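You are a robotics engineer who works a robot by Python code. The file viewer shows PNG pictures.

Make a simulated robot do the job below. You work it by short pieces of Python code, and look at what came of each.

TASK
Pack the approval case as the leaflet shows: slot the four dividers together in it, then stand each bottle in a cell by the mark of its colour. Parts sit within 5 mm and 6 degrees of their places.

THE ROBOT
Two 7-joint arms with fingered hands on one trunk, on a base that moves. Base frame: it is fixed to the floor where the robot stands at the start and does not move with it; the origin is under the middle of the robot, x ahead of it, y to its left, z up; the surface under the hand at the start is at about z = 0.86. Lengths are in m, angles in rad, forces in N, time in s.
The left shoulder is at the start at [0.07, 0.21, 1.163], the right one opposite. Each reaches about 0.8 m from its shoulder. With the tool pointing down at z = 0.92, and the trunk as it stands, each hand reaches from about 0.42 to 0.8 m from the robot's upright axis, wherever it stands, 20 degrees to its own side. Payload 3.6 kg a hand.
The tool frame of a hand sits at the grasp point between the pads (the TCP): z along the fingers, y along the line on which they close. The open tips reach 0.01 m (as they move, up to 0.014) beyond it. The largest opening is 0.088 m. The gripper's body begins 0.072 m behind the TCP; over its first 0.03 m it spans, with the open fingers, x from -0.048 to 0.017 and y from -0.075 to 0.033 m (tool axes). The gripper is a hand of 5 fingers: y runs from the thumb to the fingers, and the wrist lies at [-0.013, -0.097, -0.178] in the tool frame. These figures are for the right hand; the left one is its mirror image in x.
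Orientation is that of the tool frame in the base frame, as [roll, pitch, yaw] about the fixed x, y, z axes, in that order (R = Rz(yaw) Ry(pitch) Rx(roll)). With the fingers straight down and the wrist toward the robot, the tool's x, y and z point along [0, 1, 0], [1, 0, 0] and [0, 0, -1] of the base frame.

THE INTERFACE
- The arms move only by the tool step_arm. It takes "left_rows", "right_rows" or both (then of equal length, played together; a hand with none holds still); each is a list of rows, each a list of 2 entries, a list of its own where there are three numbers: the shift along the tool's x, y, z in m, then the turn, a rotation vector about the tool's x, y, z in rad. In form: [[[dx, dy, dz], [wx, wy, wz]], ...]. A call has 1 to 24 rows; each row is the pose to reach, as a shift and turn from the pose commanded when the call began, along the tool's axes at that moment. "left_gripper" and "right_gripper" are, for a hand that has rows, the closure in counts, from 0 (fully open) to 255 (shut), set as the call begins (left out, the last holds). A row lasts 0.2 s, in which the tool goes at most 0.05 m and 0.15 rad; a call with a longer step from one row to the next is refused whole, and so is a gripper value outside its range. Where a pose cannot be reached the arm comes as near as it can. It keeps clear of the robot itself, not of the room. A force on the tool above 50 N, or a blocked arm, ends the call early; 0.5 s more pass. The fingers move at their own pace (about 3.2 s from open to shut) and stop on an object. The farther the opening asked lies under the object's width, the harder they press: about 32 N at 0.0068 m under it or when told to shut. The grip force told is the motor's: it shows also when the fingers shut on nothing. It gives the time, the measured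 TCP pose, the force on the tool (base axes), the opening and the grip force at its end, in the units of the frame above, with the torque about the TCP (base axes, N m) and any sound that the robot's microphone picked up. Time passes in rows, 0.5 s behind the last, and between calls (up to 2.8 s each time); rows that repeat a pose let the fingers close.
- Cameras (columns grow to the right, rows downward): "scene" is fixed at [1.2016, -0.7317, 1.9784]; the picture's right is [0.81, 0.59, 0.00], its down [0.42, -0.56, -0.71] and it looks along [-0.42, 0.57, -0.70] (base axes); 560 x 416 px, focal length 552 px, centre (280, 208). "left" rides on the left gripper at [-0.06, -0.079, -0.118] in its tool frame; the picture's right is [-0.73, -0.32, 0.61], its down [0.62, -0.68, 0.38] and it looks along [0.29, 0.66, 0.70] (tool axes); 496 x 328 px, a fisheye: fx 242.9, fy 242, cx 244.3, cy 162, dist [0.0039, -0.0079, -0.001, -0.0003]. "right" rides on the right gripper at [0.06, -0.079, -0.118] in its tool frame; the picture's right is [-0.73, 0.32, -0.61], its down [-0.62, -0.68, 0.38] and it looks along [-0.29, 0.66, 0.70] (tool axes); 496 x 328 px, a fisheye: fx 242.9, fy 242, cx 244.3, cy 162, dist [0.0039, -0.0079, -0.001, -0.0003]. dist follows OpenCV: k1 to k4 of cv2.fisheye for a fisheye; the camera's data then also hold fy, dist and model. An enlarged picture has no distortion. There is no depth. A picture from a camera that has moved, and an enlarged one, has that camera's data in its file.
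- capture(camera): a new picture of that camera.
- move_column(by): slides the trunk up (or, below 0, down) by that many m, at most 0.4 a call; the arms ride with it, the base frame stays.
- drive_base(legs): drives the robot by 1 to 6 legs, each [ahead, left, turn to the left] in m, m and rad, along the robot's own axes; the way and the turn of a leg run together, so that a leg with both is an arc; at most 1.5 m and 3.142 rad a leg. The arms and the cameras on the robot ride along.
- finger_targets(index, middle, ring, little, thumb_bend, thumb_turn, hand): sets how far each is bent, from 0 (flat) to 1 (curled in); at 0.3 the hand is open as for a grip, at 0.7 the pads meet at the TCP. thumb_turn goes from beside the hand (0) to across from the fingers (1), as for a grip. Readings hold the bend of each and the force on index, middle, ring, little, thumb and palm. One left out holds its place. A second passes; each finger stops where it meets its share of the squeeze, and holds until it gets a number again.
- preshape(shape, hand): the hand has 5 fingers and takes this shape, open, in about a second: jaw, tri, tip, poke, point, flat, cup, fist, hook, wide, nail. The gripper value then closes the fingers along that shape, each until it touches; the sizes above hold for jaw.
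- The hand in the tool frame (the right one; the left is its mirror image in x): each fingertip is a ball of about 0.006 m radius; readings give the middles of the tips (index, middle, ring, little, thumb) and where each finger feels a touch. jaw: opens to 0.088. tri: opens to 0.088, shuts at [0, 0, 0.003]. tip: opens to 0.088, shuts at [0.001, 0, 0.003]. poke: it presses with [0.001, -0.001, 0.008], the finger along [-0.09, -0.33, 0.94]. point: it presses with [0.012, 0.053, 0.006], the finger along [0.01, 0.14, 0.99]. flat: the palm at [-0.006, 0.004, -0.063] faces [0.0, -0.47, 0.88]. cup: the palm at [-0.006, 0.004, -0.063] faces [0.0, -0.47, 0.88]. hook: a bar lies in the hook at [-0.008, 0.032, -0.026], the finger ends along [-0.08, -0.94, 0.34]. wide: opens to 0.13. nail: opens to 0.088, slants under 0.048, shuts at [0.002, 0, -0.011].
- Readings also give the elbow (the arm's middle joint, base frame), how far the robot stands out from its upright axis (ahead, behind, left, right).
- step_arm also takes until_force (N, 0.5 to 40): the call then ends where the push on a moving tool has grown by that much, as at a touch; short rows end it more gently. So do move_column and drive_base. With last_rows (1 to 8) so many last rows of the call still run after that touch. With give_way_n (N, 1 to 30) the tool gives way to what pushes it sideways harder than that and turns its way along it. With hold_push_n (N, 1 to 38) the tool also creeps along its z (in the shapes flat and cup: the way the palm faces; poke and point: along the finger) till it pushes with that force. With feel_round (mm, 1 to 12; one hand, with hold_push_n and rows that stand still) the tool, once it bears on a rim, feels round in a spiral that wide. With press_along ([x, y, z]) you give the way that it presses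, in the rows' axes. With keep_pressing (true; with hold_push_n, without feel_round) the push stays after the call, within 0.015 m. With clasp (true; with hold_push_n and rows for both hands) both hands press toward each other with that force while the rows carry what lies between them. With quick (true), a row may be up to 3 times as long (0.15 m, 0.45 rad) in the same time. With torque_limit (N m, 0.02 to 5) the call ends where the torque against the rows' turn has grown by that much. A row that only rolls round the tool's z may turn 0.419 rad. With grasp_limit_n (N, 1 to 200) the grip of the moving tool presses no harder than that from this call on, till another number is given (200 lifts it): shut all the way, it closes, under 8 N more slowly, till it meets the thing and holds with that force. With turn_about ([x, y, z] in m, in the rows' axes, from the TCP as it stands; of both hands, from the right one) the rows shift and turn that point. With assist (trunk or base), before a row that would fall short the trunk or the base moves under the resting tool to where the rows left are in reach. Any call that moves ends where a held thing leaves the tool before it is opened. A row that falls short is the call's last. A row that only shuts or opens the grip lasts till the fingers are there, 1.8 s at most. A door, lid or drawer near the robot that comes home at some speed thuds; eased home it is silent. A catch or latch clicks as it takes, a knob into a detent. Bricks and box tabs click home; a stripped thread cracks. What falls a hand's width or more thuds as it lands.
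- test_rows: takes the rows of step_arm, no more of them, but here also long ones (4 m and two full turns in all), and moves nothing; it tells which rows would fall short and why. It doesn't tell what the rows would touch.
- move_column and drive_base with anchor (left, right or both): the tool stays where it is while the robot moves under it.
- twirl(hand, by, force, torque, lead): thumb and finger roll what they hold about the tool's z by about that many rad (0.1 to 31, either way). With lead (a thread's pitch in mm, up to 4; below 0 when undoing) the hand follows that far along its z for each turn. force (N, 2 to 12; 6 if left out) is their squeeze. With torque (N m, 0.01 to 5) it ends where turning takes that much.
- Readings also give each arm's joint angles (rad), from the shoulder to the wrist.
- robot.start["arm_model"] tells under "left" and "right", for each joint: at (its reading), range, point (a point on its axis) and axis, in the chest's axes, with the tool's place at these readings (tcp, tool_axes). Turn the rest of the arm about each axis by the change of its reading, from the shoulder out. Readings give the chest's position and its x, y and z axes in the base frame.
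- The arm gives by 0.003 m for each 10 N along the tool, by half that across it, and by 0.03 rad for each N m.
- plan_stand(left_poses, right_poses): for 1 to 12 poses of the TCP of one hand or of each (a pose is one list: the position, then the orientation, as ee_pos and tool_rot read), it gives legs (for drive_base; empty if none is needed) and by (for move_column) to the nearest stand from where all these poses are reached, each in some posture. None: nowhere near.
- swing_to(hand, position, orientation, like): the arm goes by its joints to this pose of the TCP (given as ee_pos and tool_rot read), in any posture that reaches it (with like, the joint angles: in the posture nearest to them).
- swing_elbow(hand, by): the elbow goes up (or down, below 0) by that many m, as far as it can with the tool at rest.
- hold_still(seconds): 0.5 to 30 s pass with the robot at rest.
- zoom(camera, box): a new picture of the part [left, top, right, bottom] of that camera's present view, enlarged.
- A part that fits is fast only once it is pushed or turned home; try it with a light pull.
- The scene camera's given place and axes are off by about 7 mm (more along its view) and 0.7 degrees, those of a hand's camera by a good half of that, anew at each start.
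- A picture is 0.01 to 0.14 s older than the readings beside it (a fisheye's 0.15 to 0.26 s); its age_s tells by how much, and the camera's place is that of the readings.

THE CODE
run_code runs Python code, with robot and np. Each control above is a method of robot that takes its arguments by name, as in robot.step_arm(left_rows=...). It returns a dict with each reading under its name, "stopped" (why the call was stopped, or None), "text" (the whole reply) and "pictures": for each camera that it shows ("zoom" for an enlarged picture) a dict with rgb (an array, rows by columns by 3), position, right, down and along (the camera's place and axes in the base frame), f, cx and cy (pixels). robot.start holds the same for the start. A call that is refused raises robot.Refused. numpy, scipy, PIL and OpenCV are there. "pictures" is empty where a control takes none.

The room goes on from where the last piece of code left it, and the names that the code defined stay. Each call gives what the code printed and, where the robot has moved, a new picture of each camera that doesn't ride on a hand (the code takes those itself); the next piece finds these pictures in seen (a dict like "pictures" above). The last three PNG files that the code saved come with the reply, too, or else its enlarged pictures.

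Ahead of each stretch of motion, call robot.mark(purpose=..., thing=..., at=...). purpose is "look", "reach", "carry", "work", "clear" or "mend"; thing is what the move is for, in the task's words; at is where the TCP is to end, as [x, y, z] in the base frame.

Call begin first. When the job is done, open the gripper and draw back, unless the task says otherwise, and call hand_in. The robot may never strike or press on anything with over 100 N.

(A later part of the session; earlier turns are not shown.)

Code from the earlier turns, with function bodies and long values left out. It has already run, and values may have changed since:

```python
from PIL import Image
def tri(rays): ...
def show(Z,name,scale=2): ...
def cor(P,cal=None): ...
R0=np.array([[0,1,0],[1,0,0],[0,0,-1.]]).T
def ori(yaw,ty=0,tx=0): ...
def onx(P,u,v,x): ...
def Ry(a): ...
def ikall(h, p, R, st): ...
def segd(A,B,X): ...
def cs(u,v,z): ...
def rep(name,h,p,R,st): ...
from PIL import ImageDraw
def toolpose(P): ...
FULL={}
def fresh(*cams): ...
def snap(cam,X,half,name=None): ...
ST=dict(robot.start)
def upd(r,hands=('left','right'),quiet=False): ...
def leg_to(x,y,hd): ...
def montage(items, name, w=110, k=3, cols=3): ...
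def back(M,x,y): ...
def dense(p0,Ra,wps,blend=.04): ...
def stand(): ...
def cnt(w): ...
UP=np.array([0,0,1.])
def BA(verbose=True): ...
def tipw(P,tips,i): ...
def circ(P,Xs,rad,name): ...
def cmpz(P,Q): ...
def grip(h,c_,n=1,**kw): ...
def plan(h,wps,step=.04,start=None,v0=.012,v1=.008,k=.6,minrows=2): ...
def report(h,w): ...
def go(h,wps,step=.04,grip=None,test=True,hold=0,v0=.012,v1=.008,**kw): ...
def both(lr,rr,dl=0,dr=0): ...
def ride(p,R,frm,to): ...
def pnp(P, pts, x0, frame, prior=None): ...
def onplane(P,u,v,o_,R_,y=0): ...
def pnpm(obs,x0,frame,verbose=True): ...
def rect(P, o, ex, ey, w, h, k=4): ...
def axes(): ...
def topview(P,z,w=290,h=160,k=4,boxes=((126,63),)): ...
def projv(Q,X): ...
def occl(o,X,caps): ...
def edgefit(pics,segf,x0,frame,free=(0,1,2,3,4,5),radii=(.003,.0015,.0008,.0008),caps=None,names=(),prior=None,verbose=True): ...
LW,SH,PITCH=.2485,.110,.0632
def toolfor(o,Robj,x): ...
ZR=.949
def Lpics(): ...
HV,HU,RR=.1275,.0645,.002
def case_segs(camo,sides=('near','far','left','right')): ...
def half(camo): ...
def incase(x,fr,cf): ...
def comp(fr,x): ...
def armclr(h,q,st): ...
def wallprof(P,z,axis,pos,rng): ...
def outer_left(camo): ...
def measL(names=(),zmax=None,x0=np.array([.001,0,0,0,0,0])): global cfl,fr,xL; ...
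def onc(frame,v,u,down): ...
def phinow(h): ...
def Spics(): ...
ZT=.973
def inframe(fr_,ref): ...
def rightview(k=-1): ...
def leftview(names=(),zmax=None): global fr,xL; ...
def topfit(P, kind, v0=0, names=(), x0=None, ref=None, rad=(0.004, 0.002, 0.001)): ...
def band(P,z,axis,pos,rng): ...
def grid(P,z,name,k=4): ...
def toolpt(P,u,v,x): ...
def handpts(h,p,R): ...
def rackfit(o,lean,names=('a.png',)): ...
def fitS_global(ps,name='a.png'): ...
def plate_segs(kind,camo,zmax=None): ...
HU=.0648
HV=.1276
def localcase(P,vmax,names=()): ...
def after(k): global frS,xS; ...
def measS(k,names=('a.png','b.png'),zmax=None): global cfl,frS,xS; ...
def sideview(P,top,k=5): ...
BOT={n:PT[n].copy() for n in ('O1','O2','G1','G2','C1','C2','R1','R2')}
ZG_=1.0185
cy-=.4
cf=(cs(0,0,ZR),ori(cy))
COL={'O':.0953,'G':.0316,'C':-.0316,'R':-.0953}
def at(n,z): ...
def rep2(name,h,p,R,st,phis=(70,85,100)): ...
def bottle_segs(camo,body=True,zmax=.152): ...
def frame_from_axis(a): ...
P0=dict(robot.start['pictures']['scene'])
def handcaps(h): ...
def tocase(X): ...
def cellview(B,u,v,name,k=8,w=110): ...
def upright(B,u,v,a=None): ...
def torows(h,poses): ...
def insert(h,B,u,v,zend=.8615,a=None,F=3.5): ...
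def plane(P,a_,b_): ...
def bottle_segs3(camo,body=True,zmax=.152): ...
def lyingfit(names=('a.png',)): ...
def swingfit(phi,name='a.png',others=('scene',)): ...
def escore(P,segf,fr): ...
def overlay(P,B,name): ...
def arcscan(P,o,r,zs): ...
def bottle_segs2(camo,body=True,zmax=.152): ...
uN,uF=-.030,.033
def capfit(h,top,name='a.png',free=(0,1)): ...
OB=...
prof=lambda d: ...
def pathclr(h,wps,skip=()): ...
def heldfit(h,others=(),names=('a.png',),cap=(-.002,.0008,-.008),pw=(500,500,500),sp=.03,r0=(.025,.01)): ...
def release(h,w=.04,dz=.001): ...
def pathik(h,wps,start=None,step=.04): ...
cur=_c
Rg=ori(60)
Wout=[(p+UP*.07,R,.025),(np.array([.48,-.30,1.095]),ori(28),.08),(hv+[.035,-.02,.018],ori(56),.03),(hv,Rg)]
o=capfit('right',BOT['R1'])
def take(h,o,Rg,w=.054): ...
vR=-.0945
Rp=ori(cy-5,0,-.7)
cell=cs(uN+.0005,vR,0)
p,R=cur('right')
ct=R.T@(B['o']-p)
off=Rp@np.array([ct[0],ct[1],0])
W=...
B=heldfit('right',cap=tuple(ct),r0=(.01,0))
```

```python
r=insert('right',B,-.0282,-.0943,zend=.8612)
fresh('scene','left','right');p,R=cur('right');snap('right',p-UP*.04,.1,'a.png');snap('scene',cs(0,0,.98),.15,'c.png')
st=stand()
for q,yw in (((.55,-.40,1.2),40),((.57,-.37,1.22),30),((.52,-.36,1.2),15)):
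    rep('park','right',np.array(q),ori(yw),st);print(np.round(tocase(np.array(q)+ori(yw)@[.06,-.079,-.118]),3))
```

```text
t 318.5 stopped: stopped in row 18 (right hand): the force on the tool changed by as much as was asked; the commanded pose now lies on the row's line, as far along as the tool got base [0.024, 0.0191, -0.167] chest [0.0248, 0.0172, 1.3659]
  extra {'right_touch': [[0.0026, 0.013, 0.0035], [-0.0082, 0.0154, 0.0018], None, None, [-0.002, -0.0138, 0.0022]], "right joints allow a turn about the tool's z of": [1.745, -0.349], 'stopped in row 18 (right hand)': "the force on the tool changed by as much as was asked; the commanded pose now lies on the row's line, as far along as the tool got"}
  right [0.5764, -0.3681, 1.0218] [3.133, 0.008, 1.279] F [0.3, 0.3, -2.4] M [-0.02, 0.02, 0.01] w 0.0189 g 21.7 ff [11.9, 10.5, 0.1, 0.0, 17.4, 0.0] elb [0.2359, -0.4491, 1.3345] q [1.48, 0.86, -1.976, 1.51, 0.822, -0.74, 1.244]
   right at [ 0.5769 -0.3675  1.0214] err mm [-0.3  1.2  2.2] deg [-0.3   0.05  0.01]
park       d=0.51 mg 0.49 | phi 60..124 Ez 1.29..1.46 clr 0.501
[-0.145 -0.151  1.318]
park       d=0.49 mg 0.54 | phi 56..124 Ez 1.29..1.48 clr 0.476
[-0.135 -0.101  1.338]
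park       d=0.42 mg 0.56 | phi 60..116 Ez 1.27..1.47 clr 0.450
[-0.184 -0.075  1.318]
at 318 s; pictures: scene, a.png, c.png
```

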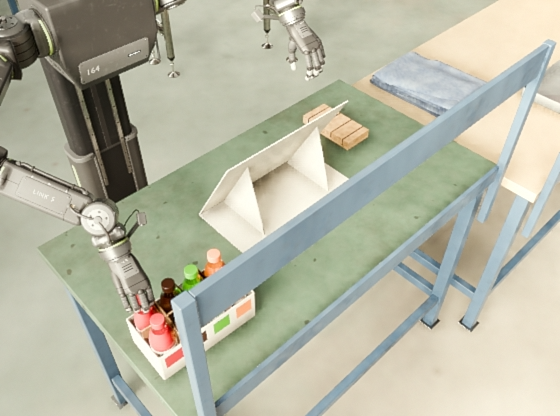

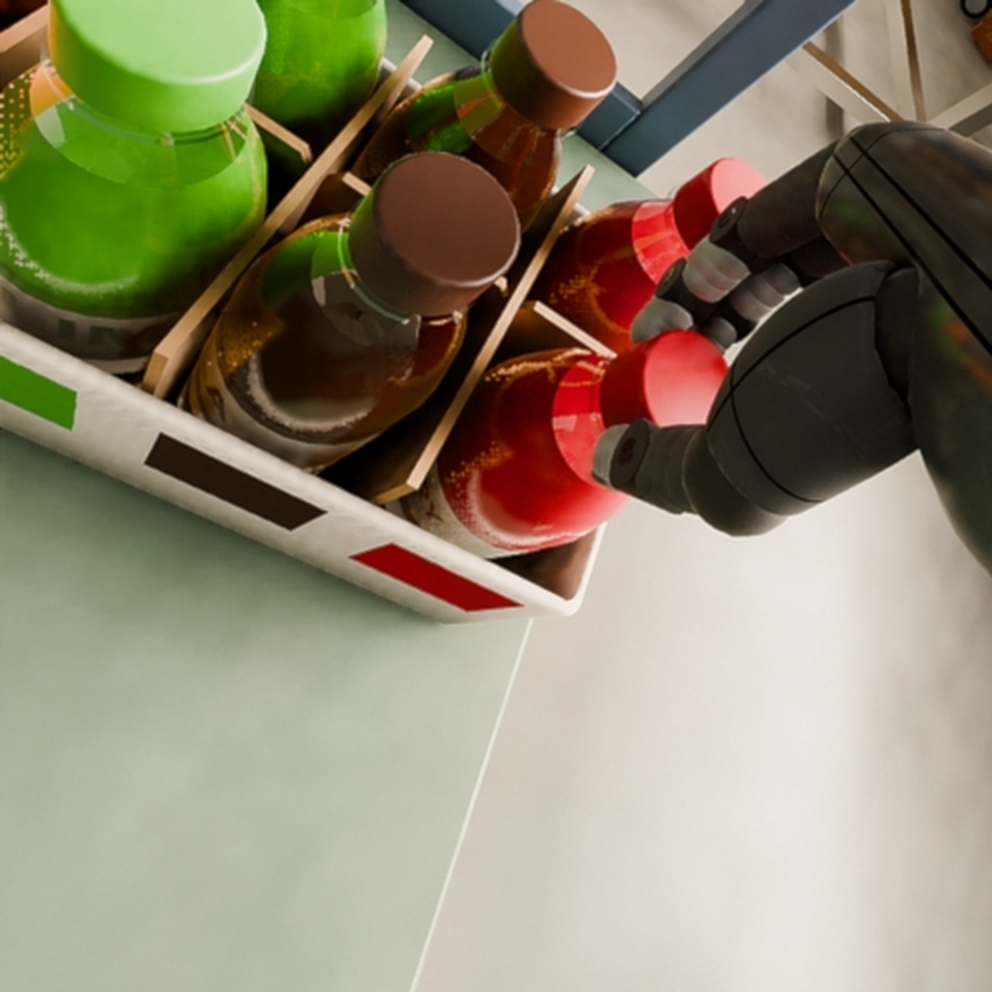

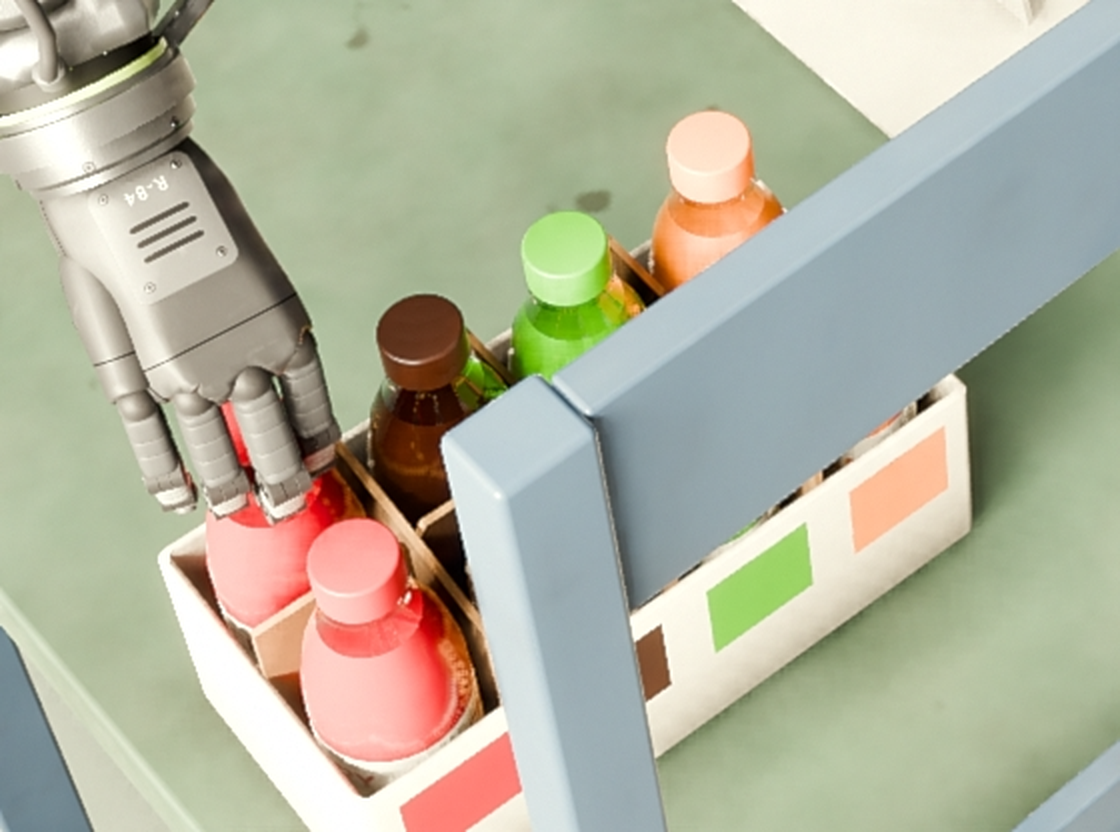

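```python
park=np.array([.57,-.39,1.23])
robot.mark(purpose='clear',thing='red bottle',at=list(map(float,park)))
release('right')
p,R=cur('right')
go('right',[(p+UP*.075,R,.03),(park,ori(35))],step=.035,v0=.007,grip=cnt(.05))
fresh('scene','left','right');PF=snap('right',cs(0,0,.98),.145,'a.png');PL=snap('left',cs(0,0,.98),.15,'b.png');PS=snap('scene',cs(0,0,.97),.16,'c.png')
```

```text
t 320.6 stopped: None base [0.024, 0.0191, -0.167] chest [0.025, 0.0175, 1.3657]
  extra {'left_mean force': [-0.19, -0.04, -0.29], 'right_mean force': [0.1, 0.28, 0.12], "right joints allow a turn about the tool's z of": [1.745, -0.349]}
  right [0.5768, -0.3687, 1.0216] [3.131, 0.008, 1.279] F [0.4, -0.4, 0.4] M [0.01, 0.02, -0.02] w 0.0401 g 0.0 ff [0.0, 0.1, 0.0, 0.1, 0.1, 0.0] elb [0.2351, -0.4466, 1.3359] q [1.477, 0.859, -1.974, 1.504, 0.822, -0.737, 1.243]
[[0.005, 0.0253, 0.0037], [-0.0092, 0.0257, 0.0038], [-0.0236, 0.0269, 0.0011], [-0.0348, 0.0279, -0.0102], [0.0003, -0.027, 0.0031]] None
t 323.7 stopped: None base [0.024, 0.0191, -0.167] chest [0.0249, 0.0173, 1.3659]
  extra {"right joints allow a turn about the tool's z of": [2.094, -0.524]}
  right [0.5709, -0.3909, 1.2298] [3.141, -0.011, 2.181] F [-0.2, -0.3, -0.6] M [-0.01, -0.01, -0.02] w 0.0504 g 0.1 ff [0.1, 0.0, 0.0, 0.0, 0.1, 0.0] elb [0.2035, -0.4704, 1.3957] q [1.747, 0.986, -1.712, 1.299, 1.995, -1.037, -0.557]
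   right at [ 0.5711 -0.3898  1.2294] err mm [ 1.1  0.2 -0.6] deg [0.57 0.19 0.01]
at 324 s; pictures: scene, a.png, b.png, c.png
```

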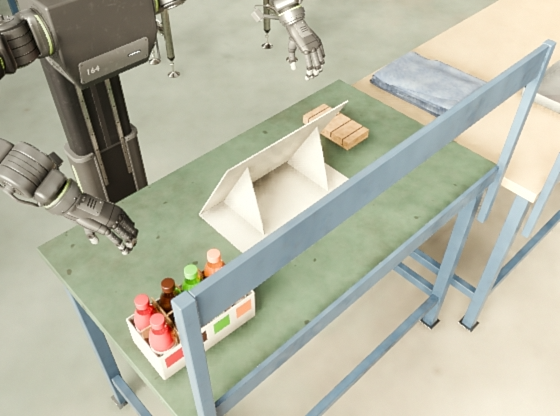

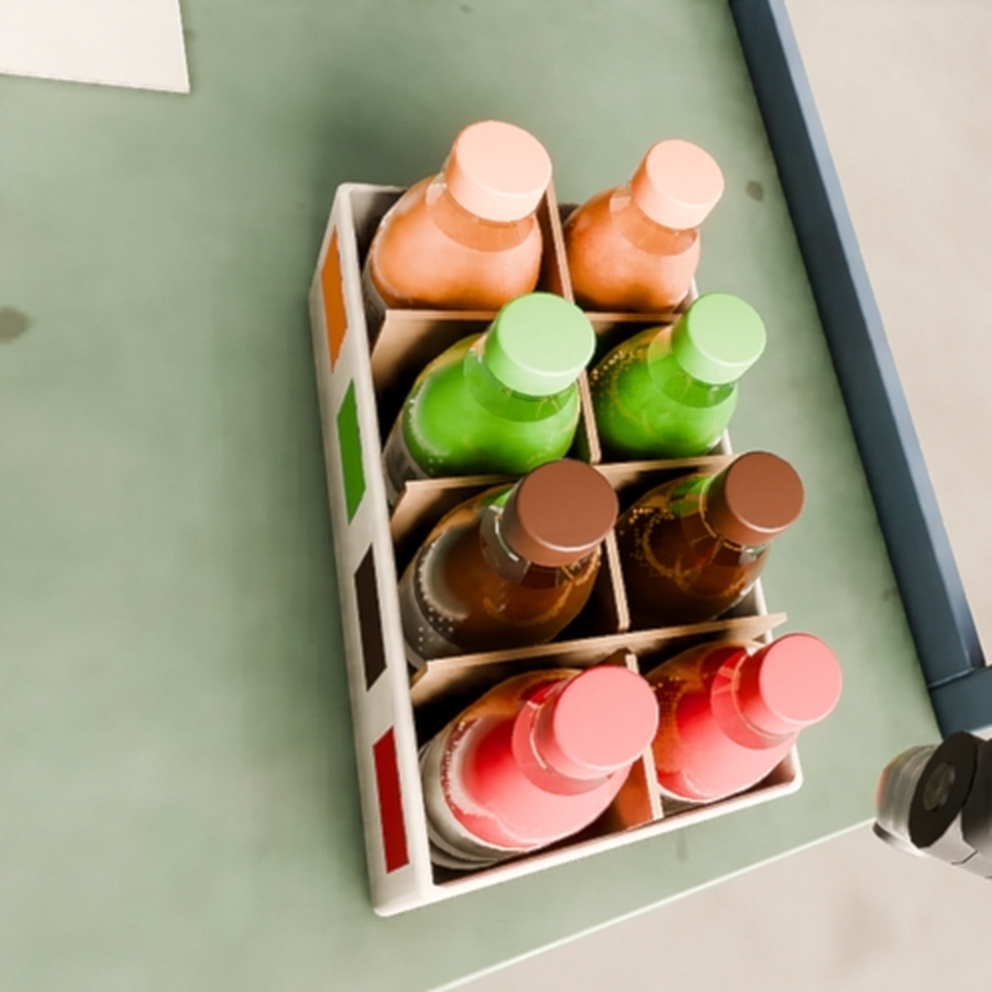

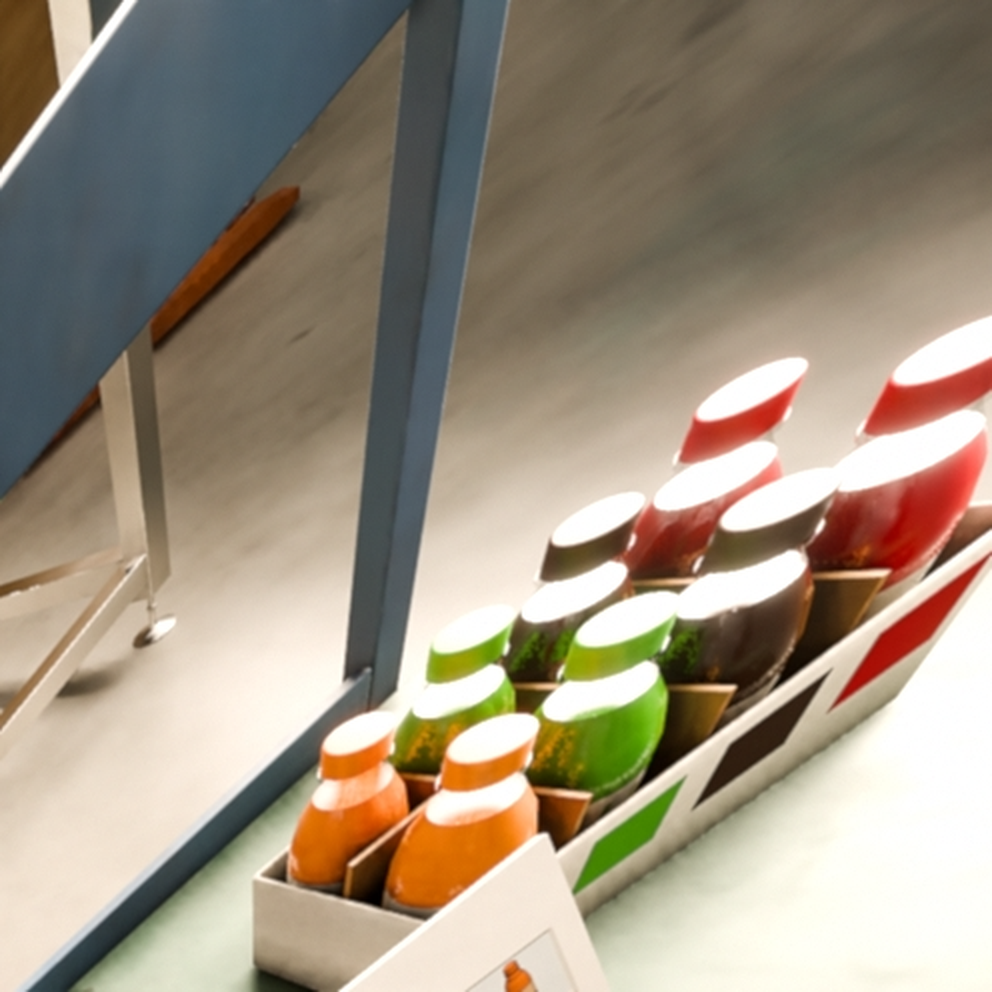

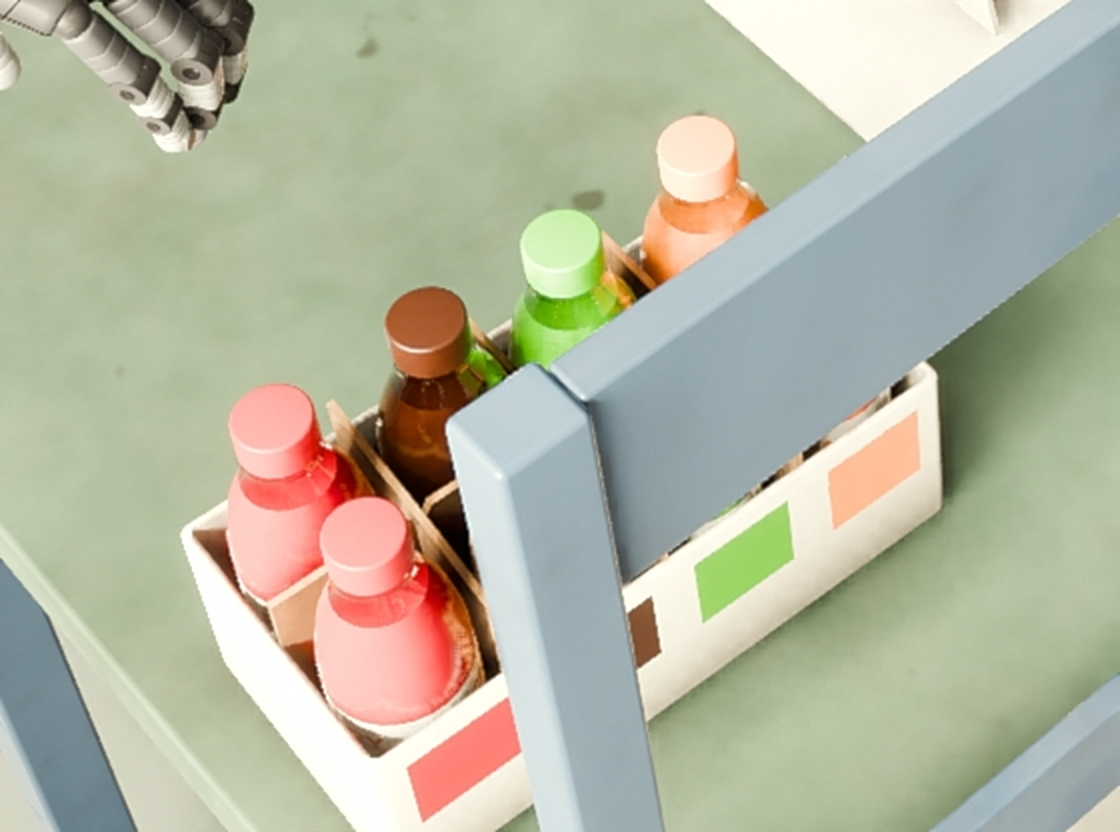

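```python
x=edgefit([PF],lambda c_:case_segs(c_,('near','right')),np.zeros(6),cf,free=(0,1,2,5),radii=(.003,.0015,.001),prior=lambda x:x[:3]*100)
cn=comp(cf,x);print(cf[0],cn[0],np.round(tocase(cn[0])*1000,1))
sg=lambda c_:bottle_segs(c_,False)
for n,v in COL.items():
    for u in (-.0318,.0318):
        top=cs(u+.002,v,1.029);P=snap('right',top-UP*.008,.03)
        g=[(escore(P,sg,(top+[dx,dy,0],R0)),dx,dy) for dx in np.arange(-.006,.0061,.0007) for dy in np.arange(-.006,.0061,.0007)];g.sort(reverse=True)
        ref=(top+[g[0][1],g[0][2],0],R0);x=edgefit([P],sg,np.zeros(6),ref,free=(0,1),radii=(.001,.0008),verbose=False);o=comp(ref,x)[0]
        d=tocase(o)-tocase(cn[0]);print(n,'near' if u<0 else 'far ',np.round((d[:2]-[u,v])*1000,1),round(g[0][0],2))
ims=[]
for z,nm in ((ZR,'a.png'),(ZT,'b.png')): grid(PF,z,nm,k=6)
P0i=np.array(Image.fromarray(P0['rgb']).resize((840,624),Image.LANCZOS));P1i=np.array(Image.fromarray(FULL['scene']['rgb']).resize((840,624),Image.LANCZOS))
Image.fromarray(np.concatenate([P0i,P1i],1)).save('c.png')
```

```text
fit mm [ 2.2  0.2 -4.8] deg [ 0.    0.   -1.24] n [363] med res 0.1
[ 0.6242 -0.287   0.949 ] [ 0.6249 -0.2849  0.9538] [  0.2   2.2 953.8]
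O near [-0.6 -0.8] 1.0
O far  [-0.4  3.3] 1.0
G near [ 4.9 -2.7] 1.0
G far  [3.7 1.4] 1.0
C near [3.6 2.5] 0.98
C far  [5.4 2.5] 1.0
R near [6.  0.2] 0.97
R far  [5.1 0.1] 0.98
at 324 s; pictures: a.png, b.png, c.png
```

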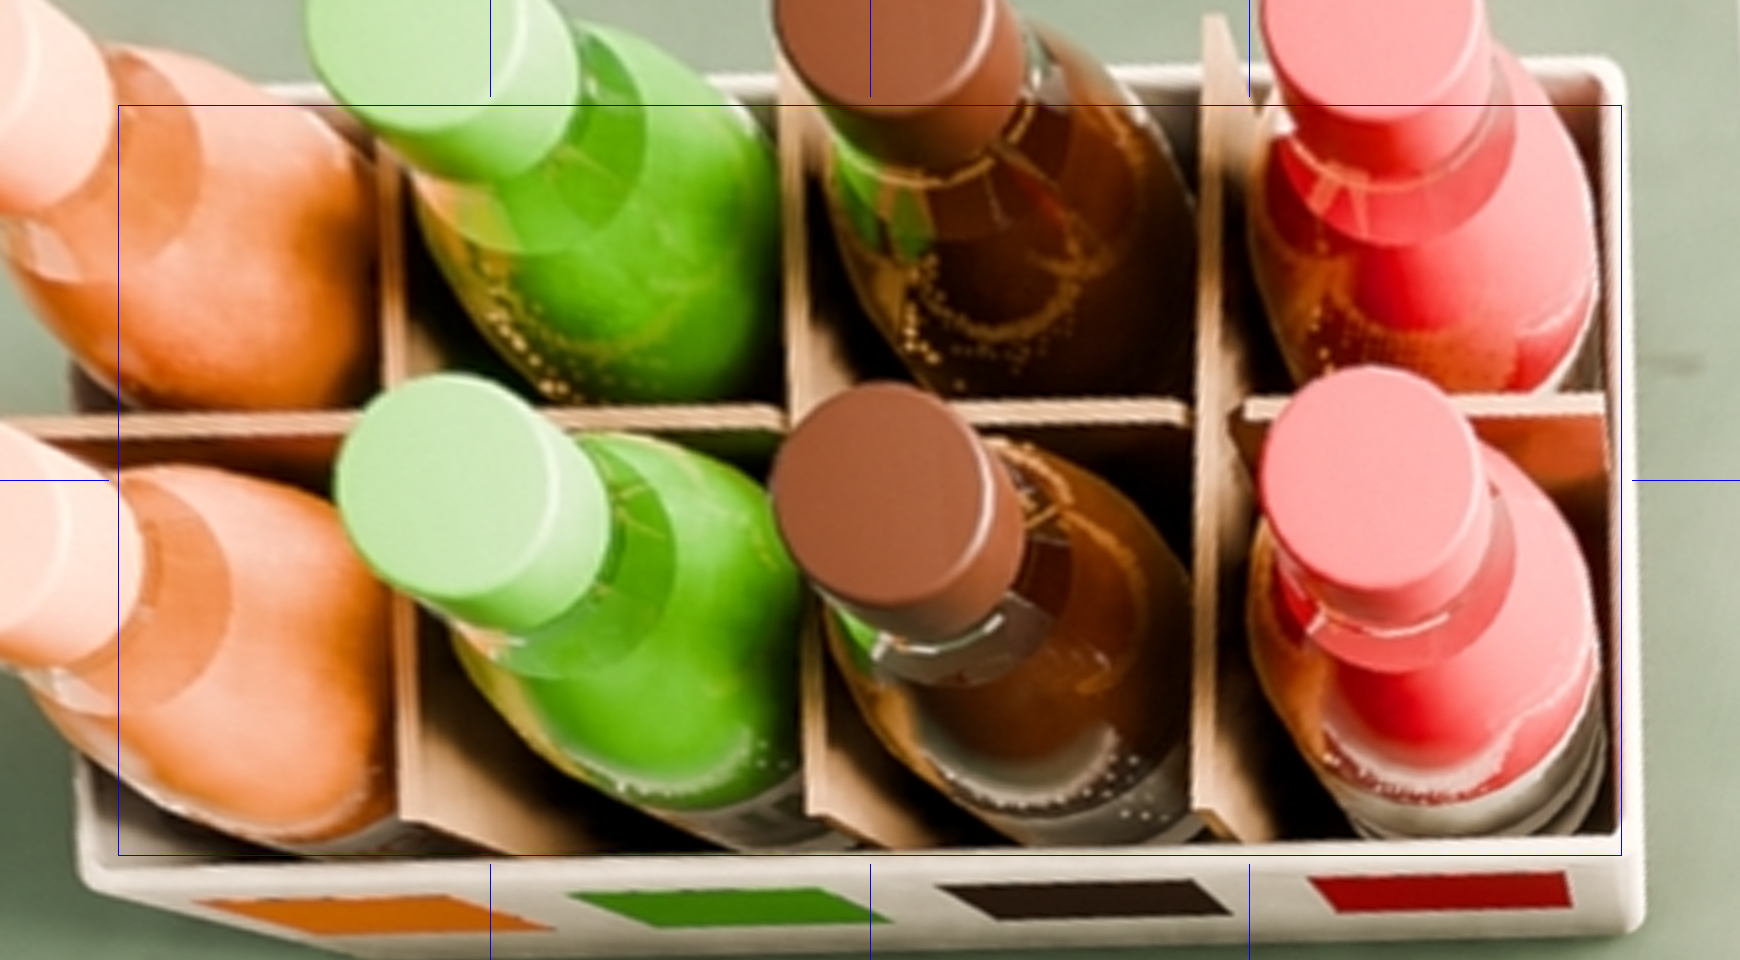

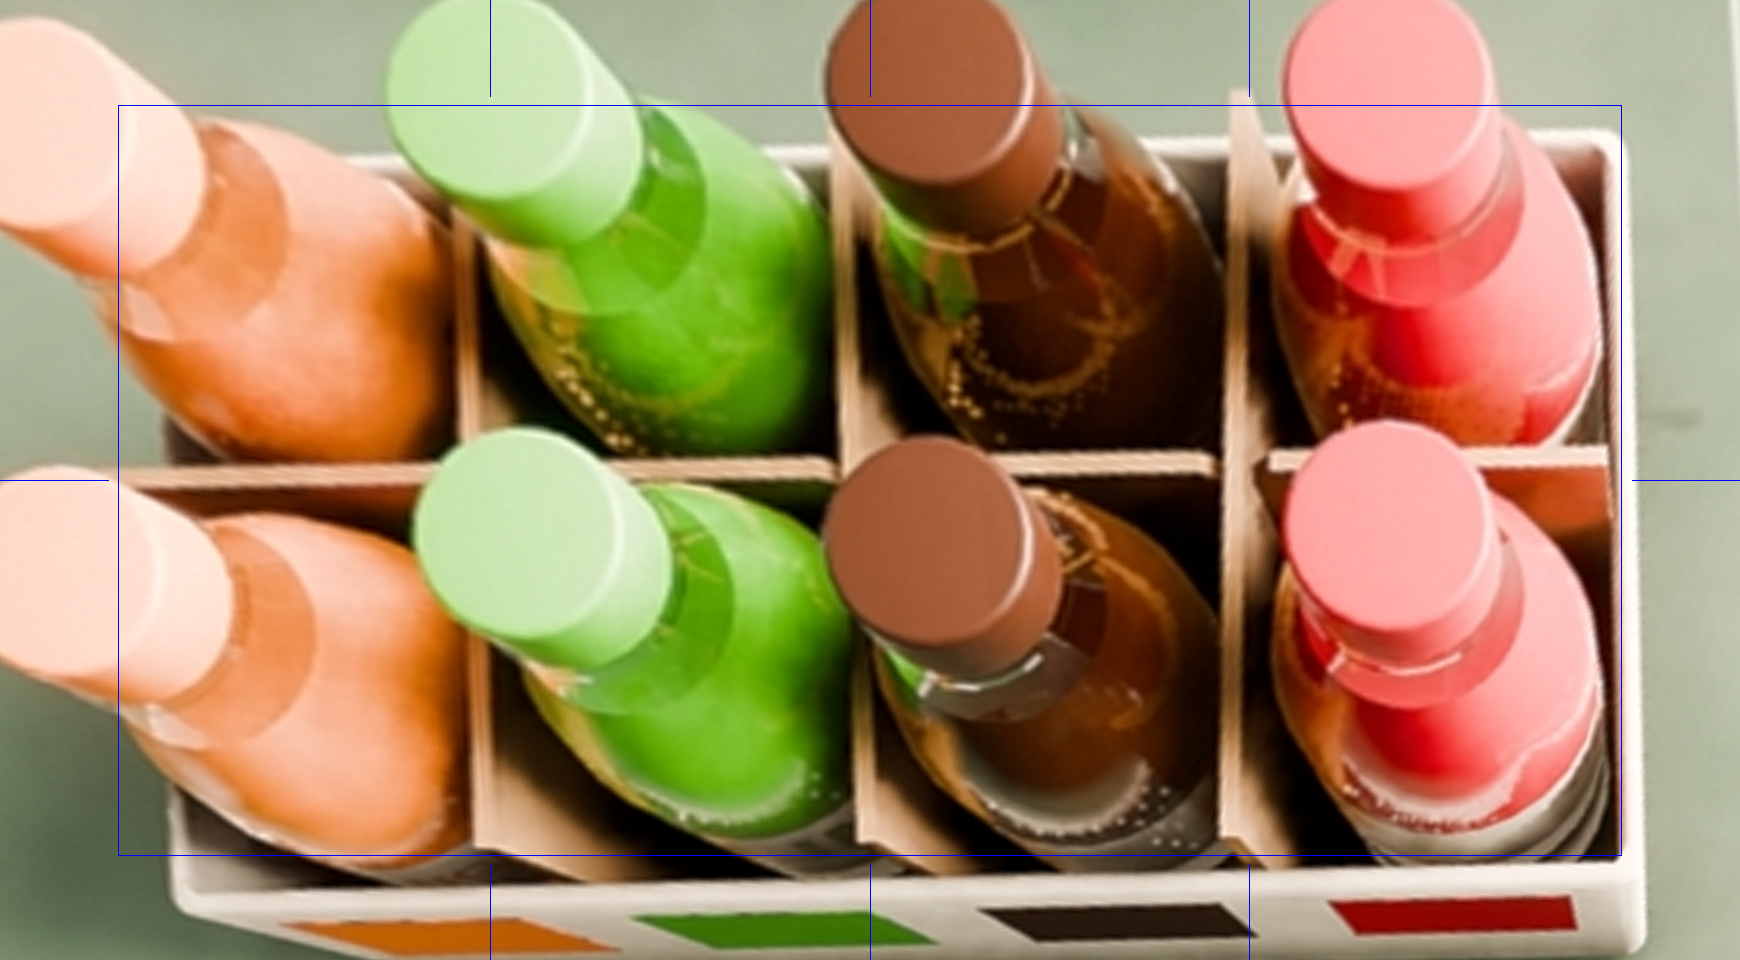

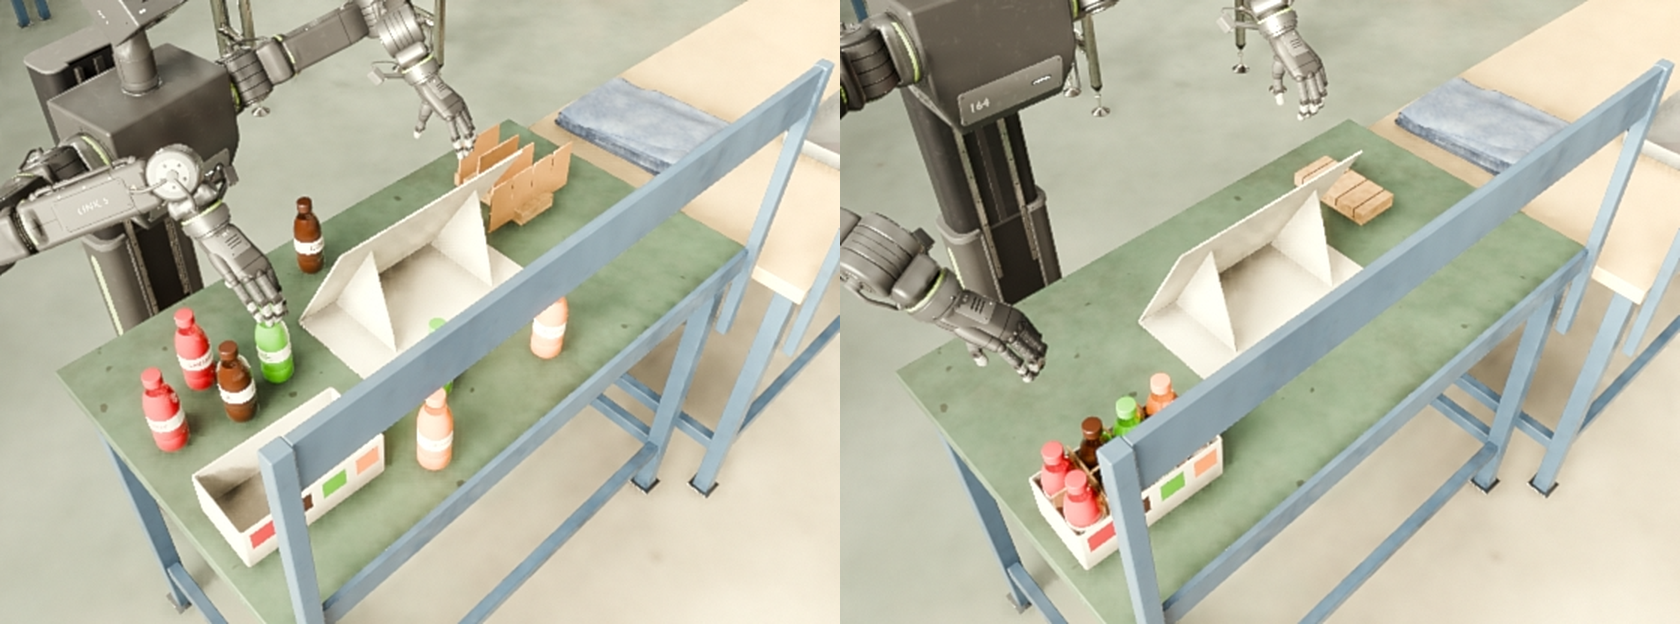

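```python
def sgc(camo):
    S=case_segs(camo,('near',))+case_segs(camo,('right',))[:1]
    a_,b_=case_segs(camo,('far',))[0]
    for v0,v1 in ((-.121,-.104),(-.055,-.03),(.017,.027),(.094,.105)): S.append((np.array([v0,a_[1],a_[2]]),np.array([v1,a_[1],a_[2]])))
    a_,b_=case_segs(camo,('left',))[0];S.append((np.array([a_[0],-.061,a_[2]]),np.array([a_[0],-.043,a_[2]])))
    return S
x=edgefit([PF],sgc,np.zeros(6),cn,radii=(.002,.001,.0008),names=('a.png',),prior=lambda x:x[3:5]*40);cn2=comp(cn,x)
print(np.round(cn2[1],3))
sg=lambda c_:bottle_segs(c_,False)
for n,v in COL.items():
    for u in (-.0318,.0318):
        top=cn2[0]+cn2[1]@[v,u,-.080];P=snap('right',top-UP*.008,.03)
        g=[(escore(P,sg,(top+cn2[1]@[dx,dy,0],cn2[1])),dx,dy) for dx in np.arange(-.006,.0061,.0007) for dy in np.arange(-.006,.0061,.0007)];g.sort(reverse=True)
        x=edgefit([P],sg,np.array([g[0][1],g[0][2],0,0,0,0]),(top,cn2[1]),free=(0,1),radii=(.001,.0008),verbose=False)
        print(n,'near' if u<0 else 'far ','du,dv mm',np.round(x[[1,0]]*1000,1),'dist',round(float(np.hypot(*x[:2])*1000),1))
k=6;im=Image.fromarray(rect(PF,cn2[0]+cn2[1]@[0,0,-.024],-cn2[1][:,0],-cn2[1][:,1],290,160,k));d=ImageDraw.Draw(im)
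for v in (-PITCH,0,PITCH): d.line([(145+v*1000)*k,0,(145+v*1000)*k,160*k],fill=(0,0,255))
d.line([0,80*k,290*k,80*k],fill=(0,0,255));im.save('b.png')
```

```text
fit mm [0.3 0.3 1.5] deg [ 0.01  0.06 -0.01] n [328] med res 0.1
[[ 0.186  0.983 -0.   ]
 [ 0.983 -0.186  0.001]
 [ 0.001 -0.    -1.   ]]
O near du,dv mm [-0.1 -2.9] dist 2.9
O far  du,dv mm [-0.5 -0.1] dist 0.5
G near du,dv mm [ 4. -4.] dist 5.7
G far  du,dv mm [ 2.2 -1.4] dist 2.5
C near du,dv mm [1.5 1.7] dist 2.3
C far  du,dv mm [2.7 0.3] dist 2.7
R near du,dv mm [2.4 0.3] dist 2.4
R far  du,dv mm [ 0.9 -0.8] dist 1.2
at 324 s; pictures: a.png, b.png
```

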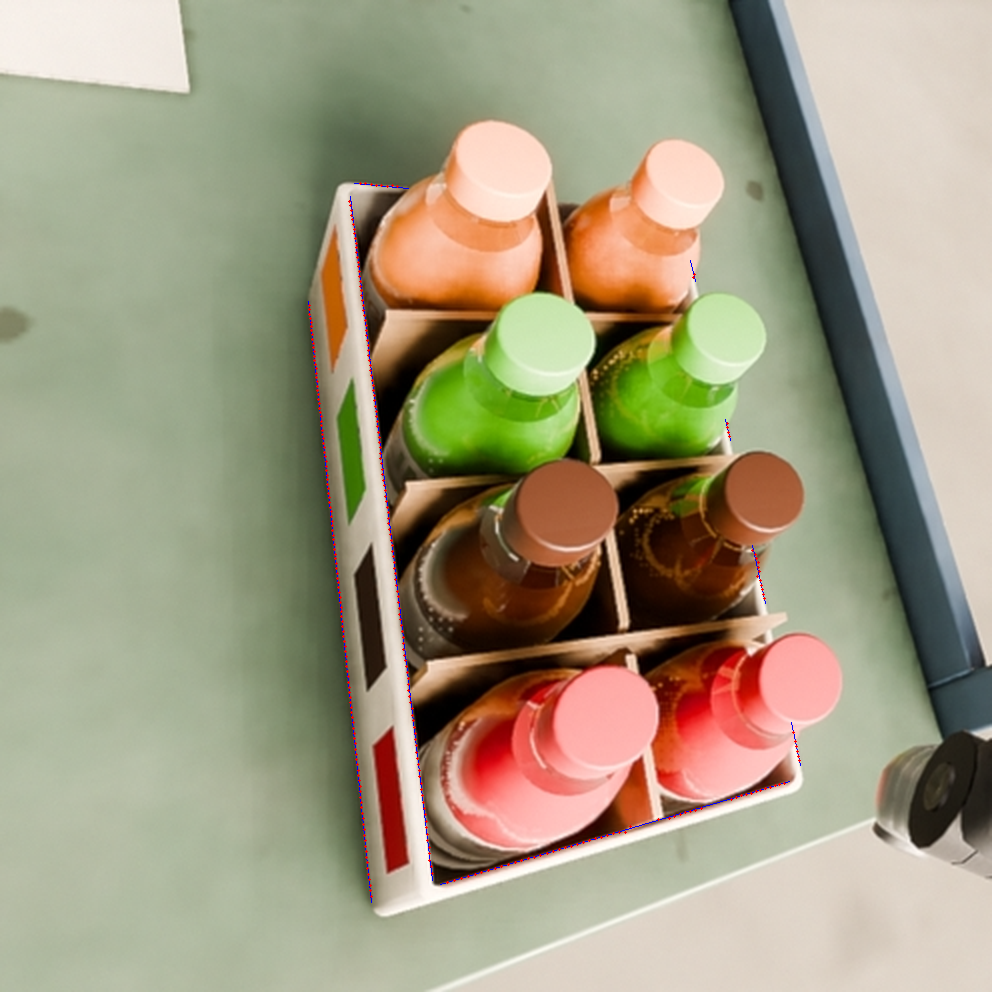

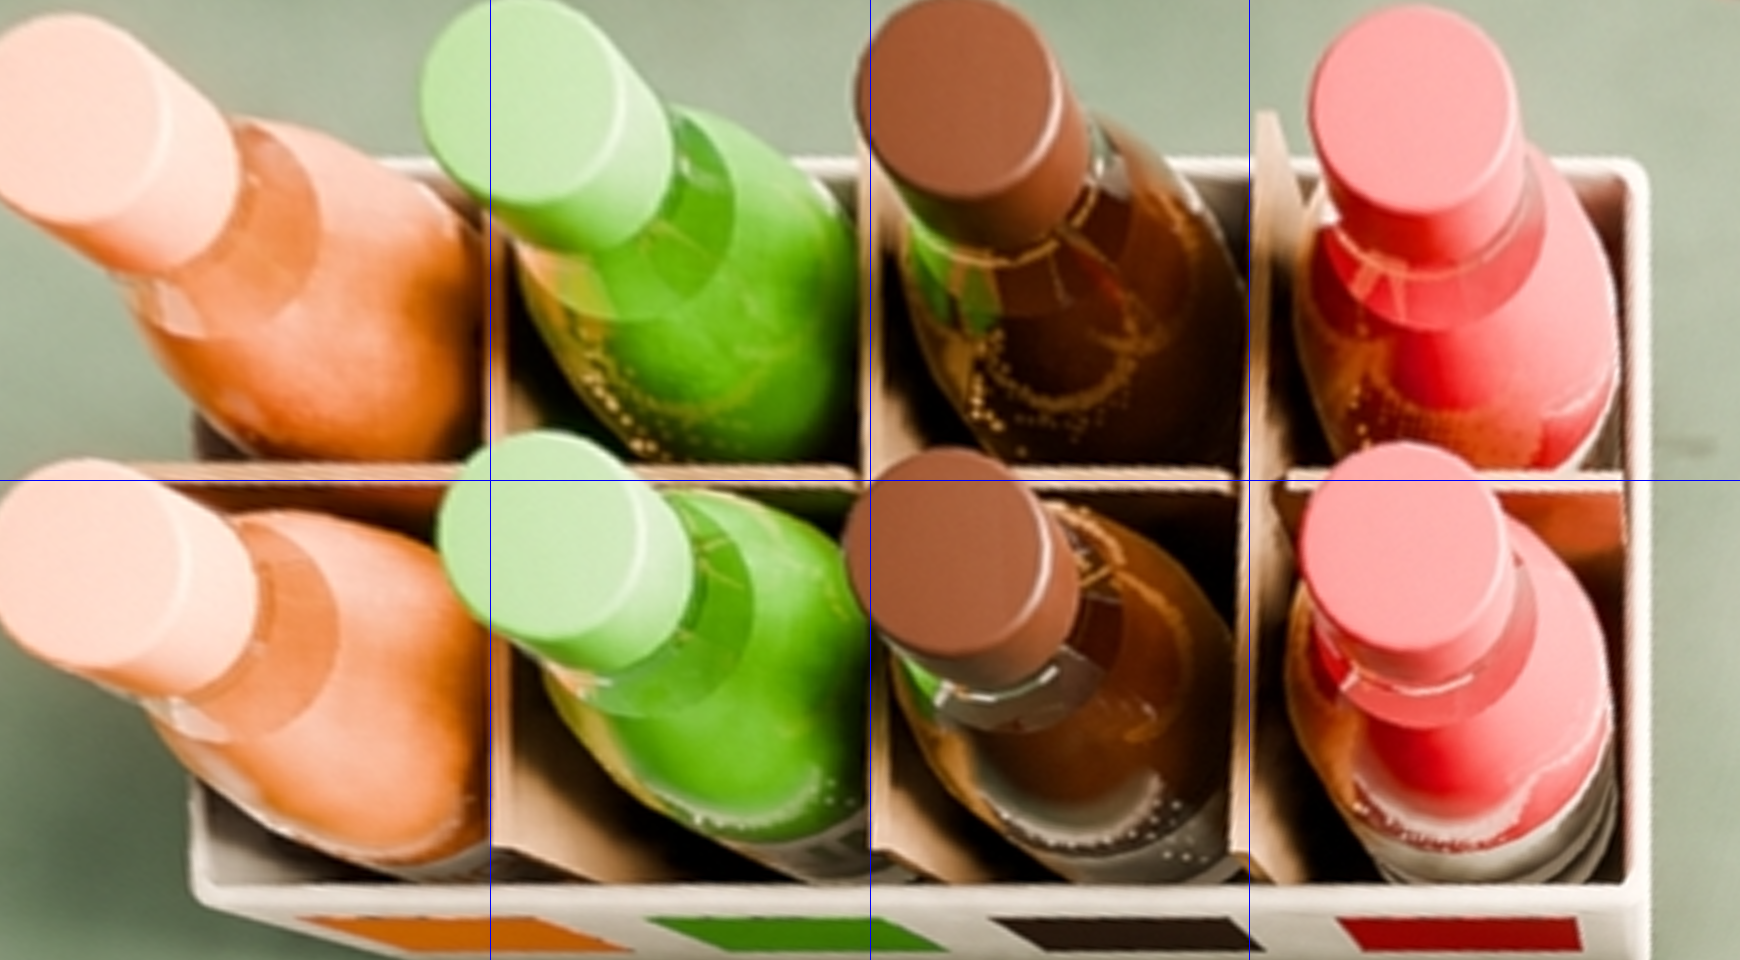

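```python
print(HU,HV,RR)
PS=snap('scene',cs(0,0,.945),.16)
def sgs(camo):
    S=[];f=case_segs(camo,('far',))
    a_,b_=f[0]
    for v0,v1 in ((-.122,-.075),(.0,.122)): S.append((np.array([v0,a_[1],a_[2]]),np.array([v1,a_[1],a_[2]])))
    a_,b_=f[1]
    for v0,v1 in ((-.122,-.08),(-.01,.122)): S.append((np.array([v0,a_[1],a_[2]]),np.array([v1,a_[1],a_[2]])))
    S+=case_segs(camo,('right',))
    a_,b_=case_segs(camo,('near',))[0]
    for v0,v1 in ((-.124,-.108),(-.05,-.032)): S.append((np.array([v0,a_[1],a_[2]]),np.array([v1,a_[1],a_[2]])))
    # upright corner outlines
    for cv,cu in ((HV,HU),(-HV,-HU)):
        c_=np.array([cv,cu,0.]);d_=camo-c_;n=np.array([-d_[1],d_[0],0]);n/=np.linalg.norm(n);n*=np.sign(n@c_);S.append((c_+n*RR+[0,0,.008],c_+n*RR+[0,0,.082]))
    return S
x=edgefit([PS],sgs,np.zeros(6),cf,free=(0,1,2,5),radii=(.003,.0015,.001),names=('a.png',),prior=lambda x:x[:3]*100);cS=comp(cf,x)
res={}
for n,u in (('O',-1),('G',-1),('C',-1),('R',-1),('R',1)):
    rays=[];one=[]
    for c_,fr in (('right',cn2),('scene',cS)):
        loc=np.array([COL[n],u*.0318,-.080]);top=fr[0]+fr[1]@loc;P=snap(c_,top-UP*.008,.03 if c_=='right' else .05)
        g=[(escore(P,sg,(top+fr[1]@[dx,dy,0],fr[1])),dx,dy) for dx in np.arange(-.006,.0061,.0007) for dy in np.arange(-.006,.0061,.0007)];g.sort(reverse=True)
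        x=edgefit([P],lambda c:bottle_segs2(c,False),np.array([g[0][1],g[0][2],0,0,0,0]),(top,fr[1]),free=(0,1),radii=(.001,.0008),verbose=False,names=('b.png' if (n,c_)==('G','scene') else None,))
        oc=fr[1].T@(cor(P)['position']-fr[0]);d_=loc+x[:3]-oc;rays.append((oc,d_/np.linalg.norm(d_)));one.append(np.round(x[[1,0]]*1000,1))
    X,e=tri(rays);print(n,u,'single',one,'tri du,dv,dz',np.round((X-loc)[[1,0,2]]*1000,1),e)
```

```text
0.0648 0.1276 0.002
fit mm [-0.3 -0.3  3.4] deg [ 0.    0.   -0.23] n [358] med res 0.19
O -1 single [array([-0.1, -2.8]), array([-0.5, -1.7])] tri du,dv,dz [-0.2 -2.2 -0.1] [0.0005, 0.0005]
G -1 single [array([ 3.9, -4. ]), array([ 3.5, -3.4])] tri du,dv,dz [ 3.8 -3.8 -0.2] [0.0003, 0.0003]
C -1 single [array([1.2, 1.7]), array([1.1, 2.2])] tri du,dv,dz [ 1.2  1.9 -0.1] [0.0002, 0.0002]
R -1 single [array([2.3, 0.2]), array([1.9, 0.8])] tri du,dv,dz [ 2.2  0.5 -0.4] [0.0003, 0.0003]
R 1 single [array([ 0.9, -1. ]), array([ 0.7, -1.1])] tri du,dv,dz [ 0.8 -1.1 -0.2] [0.0001, 0.0001]
at 324 s; pictures: a.png, b.png
```

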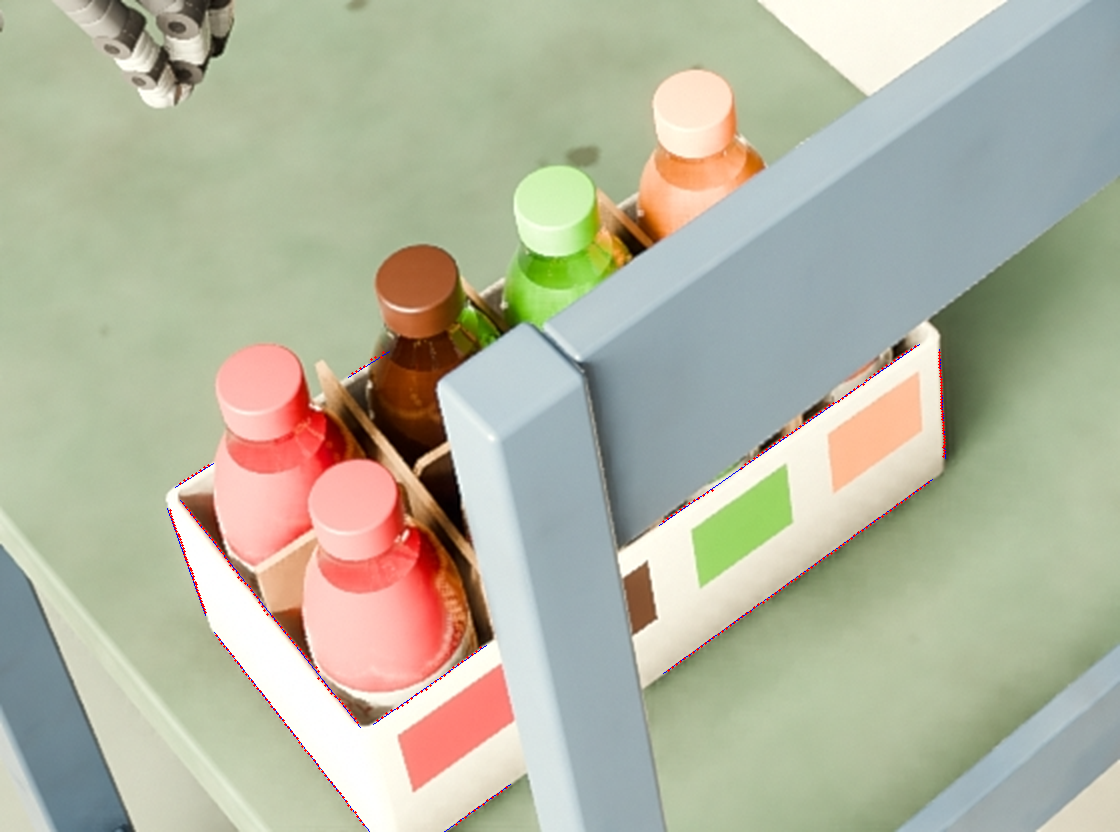

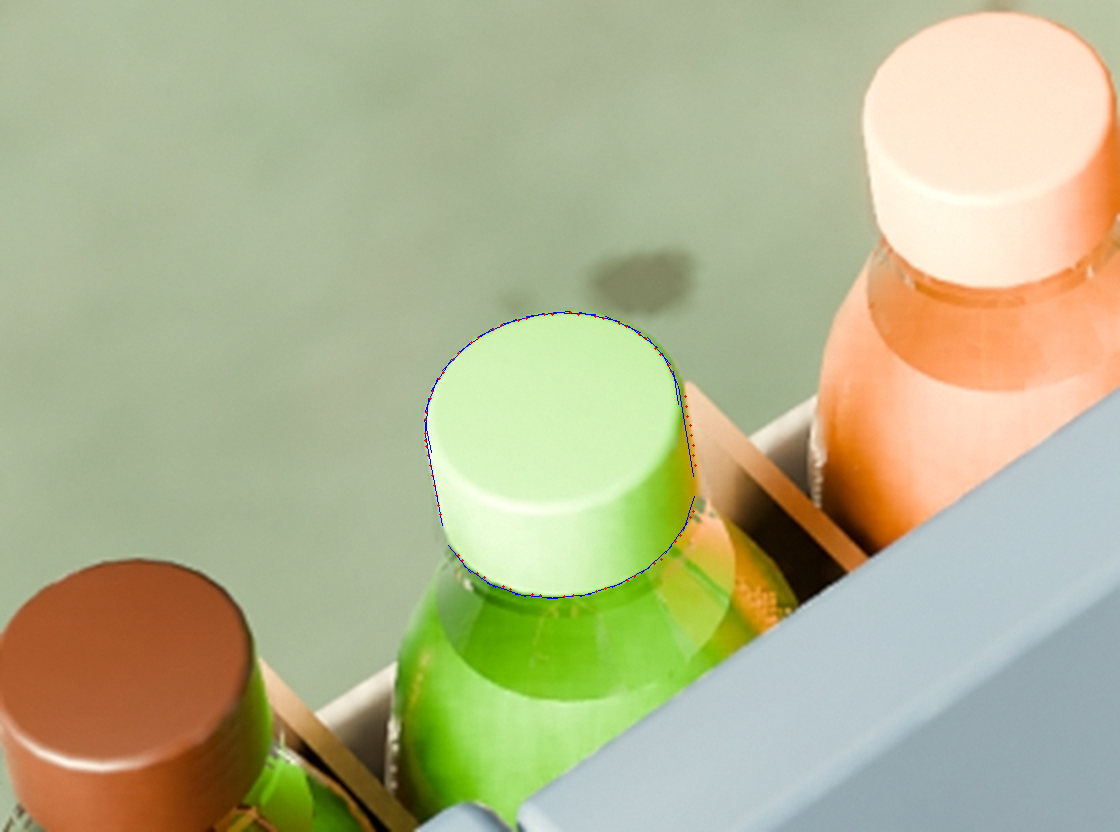

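```python
g1=cs(-.0275,.0285,1.029);Rg=ori(cy+3)
robot.mark(purpose='mend',thing='green bottle',at=[float(g1[0]),float(g1[1]),1.023])
hv=g1+UP*.036+Rg[:,0]*.0015
go('right',[(hv+[0,-.012,.045],ori(cy+8),.035),(hv,Rg)],step=.035,v0=.01,v1=.005,hold=1,grip=cnt(.042),grasp_limit_n=18)
o=capfit('right',g1);snap('right',g1,.1,'b.png')
```

```text
t 326.3 stopped: None base [0.024, 0.0191, -0.167] chest [0.0254, 0.018, 1.366]
  extra {"right joints allow a turn about the tool's z of": [1.571, -0.524]}
  right [0.604, -0.2551, 1.0629] [-3.137, 0.004, 1.416] F [-0.2, 0.1, 0.1] M [0.01, 0.02, 0.0] w 0.0419 g 0.0 ff [0.0, 0.1, 0.1, 0.0, 0.0, 0.0] elb [0.2848, -0.4083, 1.3579] q [1.59, 0.653, -1.997, 1.553, 0.916, -0.838, 1.262]
   right at [ 0.6027 -0.255   1.0637] err mm [-0.7 -3.1 -1.3] deg [-0.23  0.06  0.14]
  cap [ 0.604  -0.2528  1.029 ] in tool mm [ 2.5  0.9 34.7] score 0.98
at 326 s; pictures: scene, a.png, b.png
```

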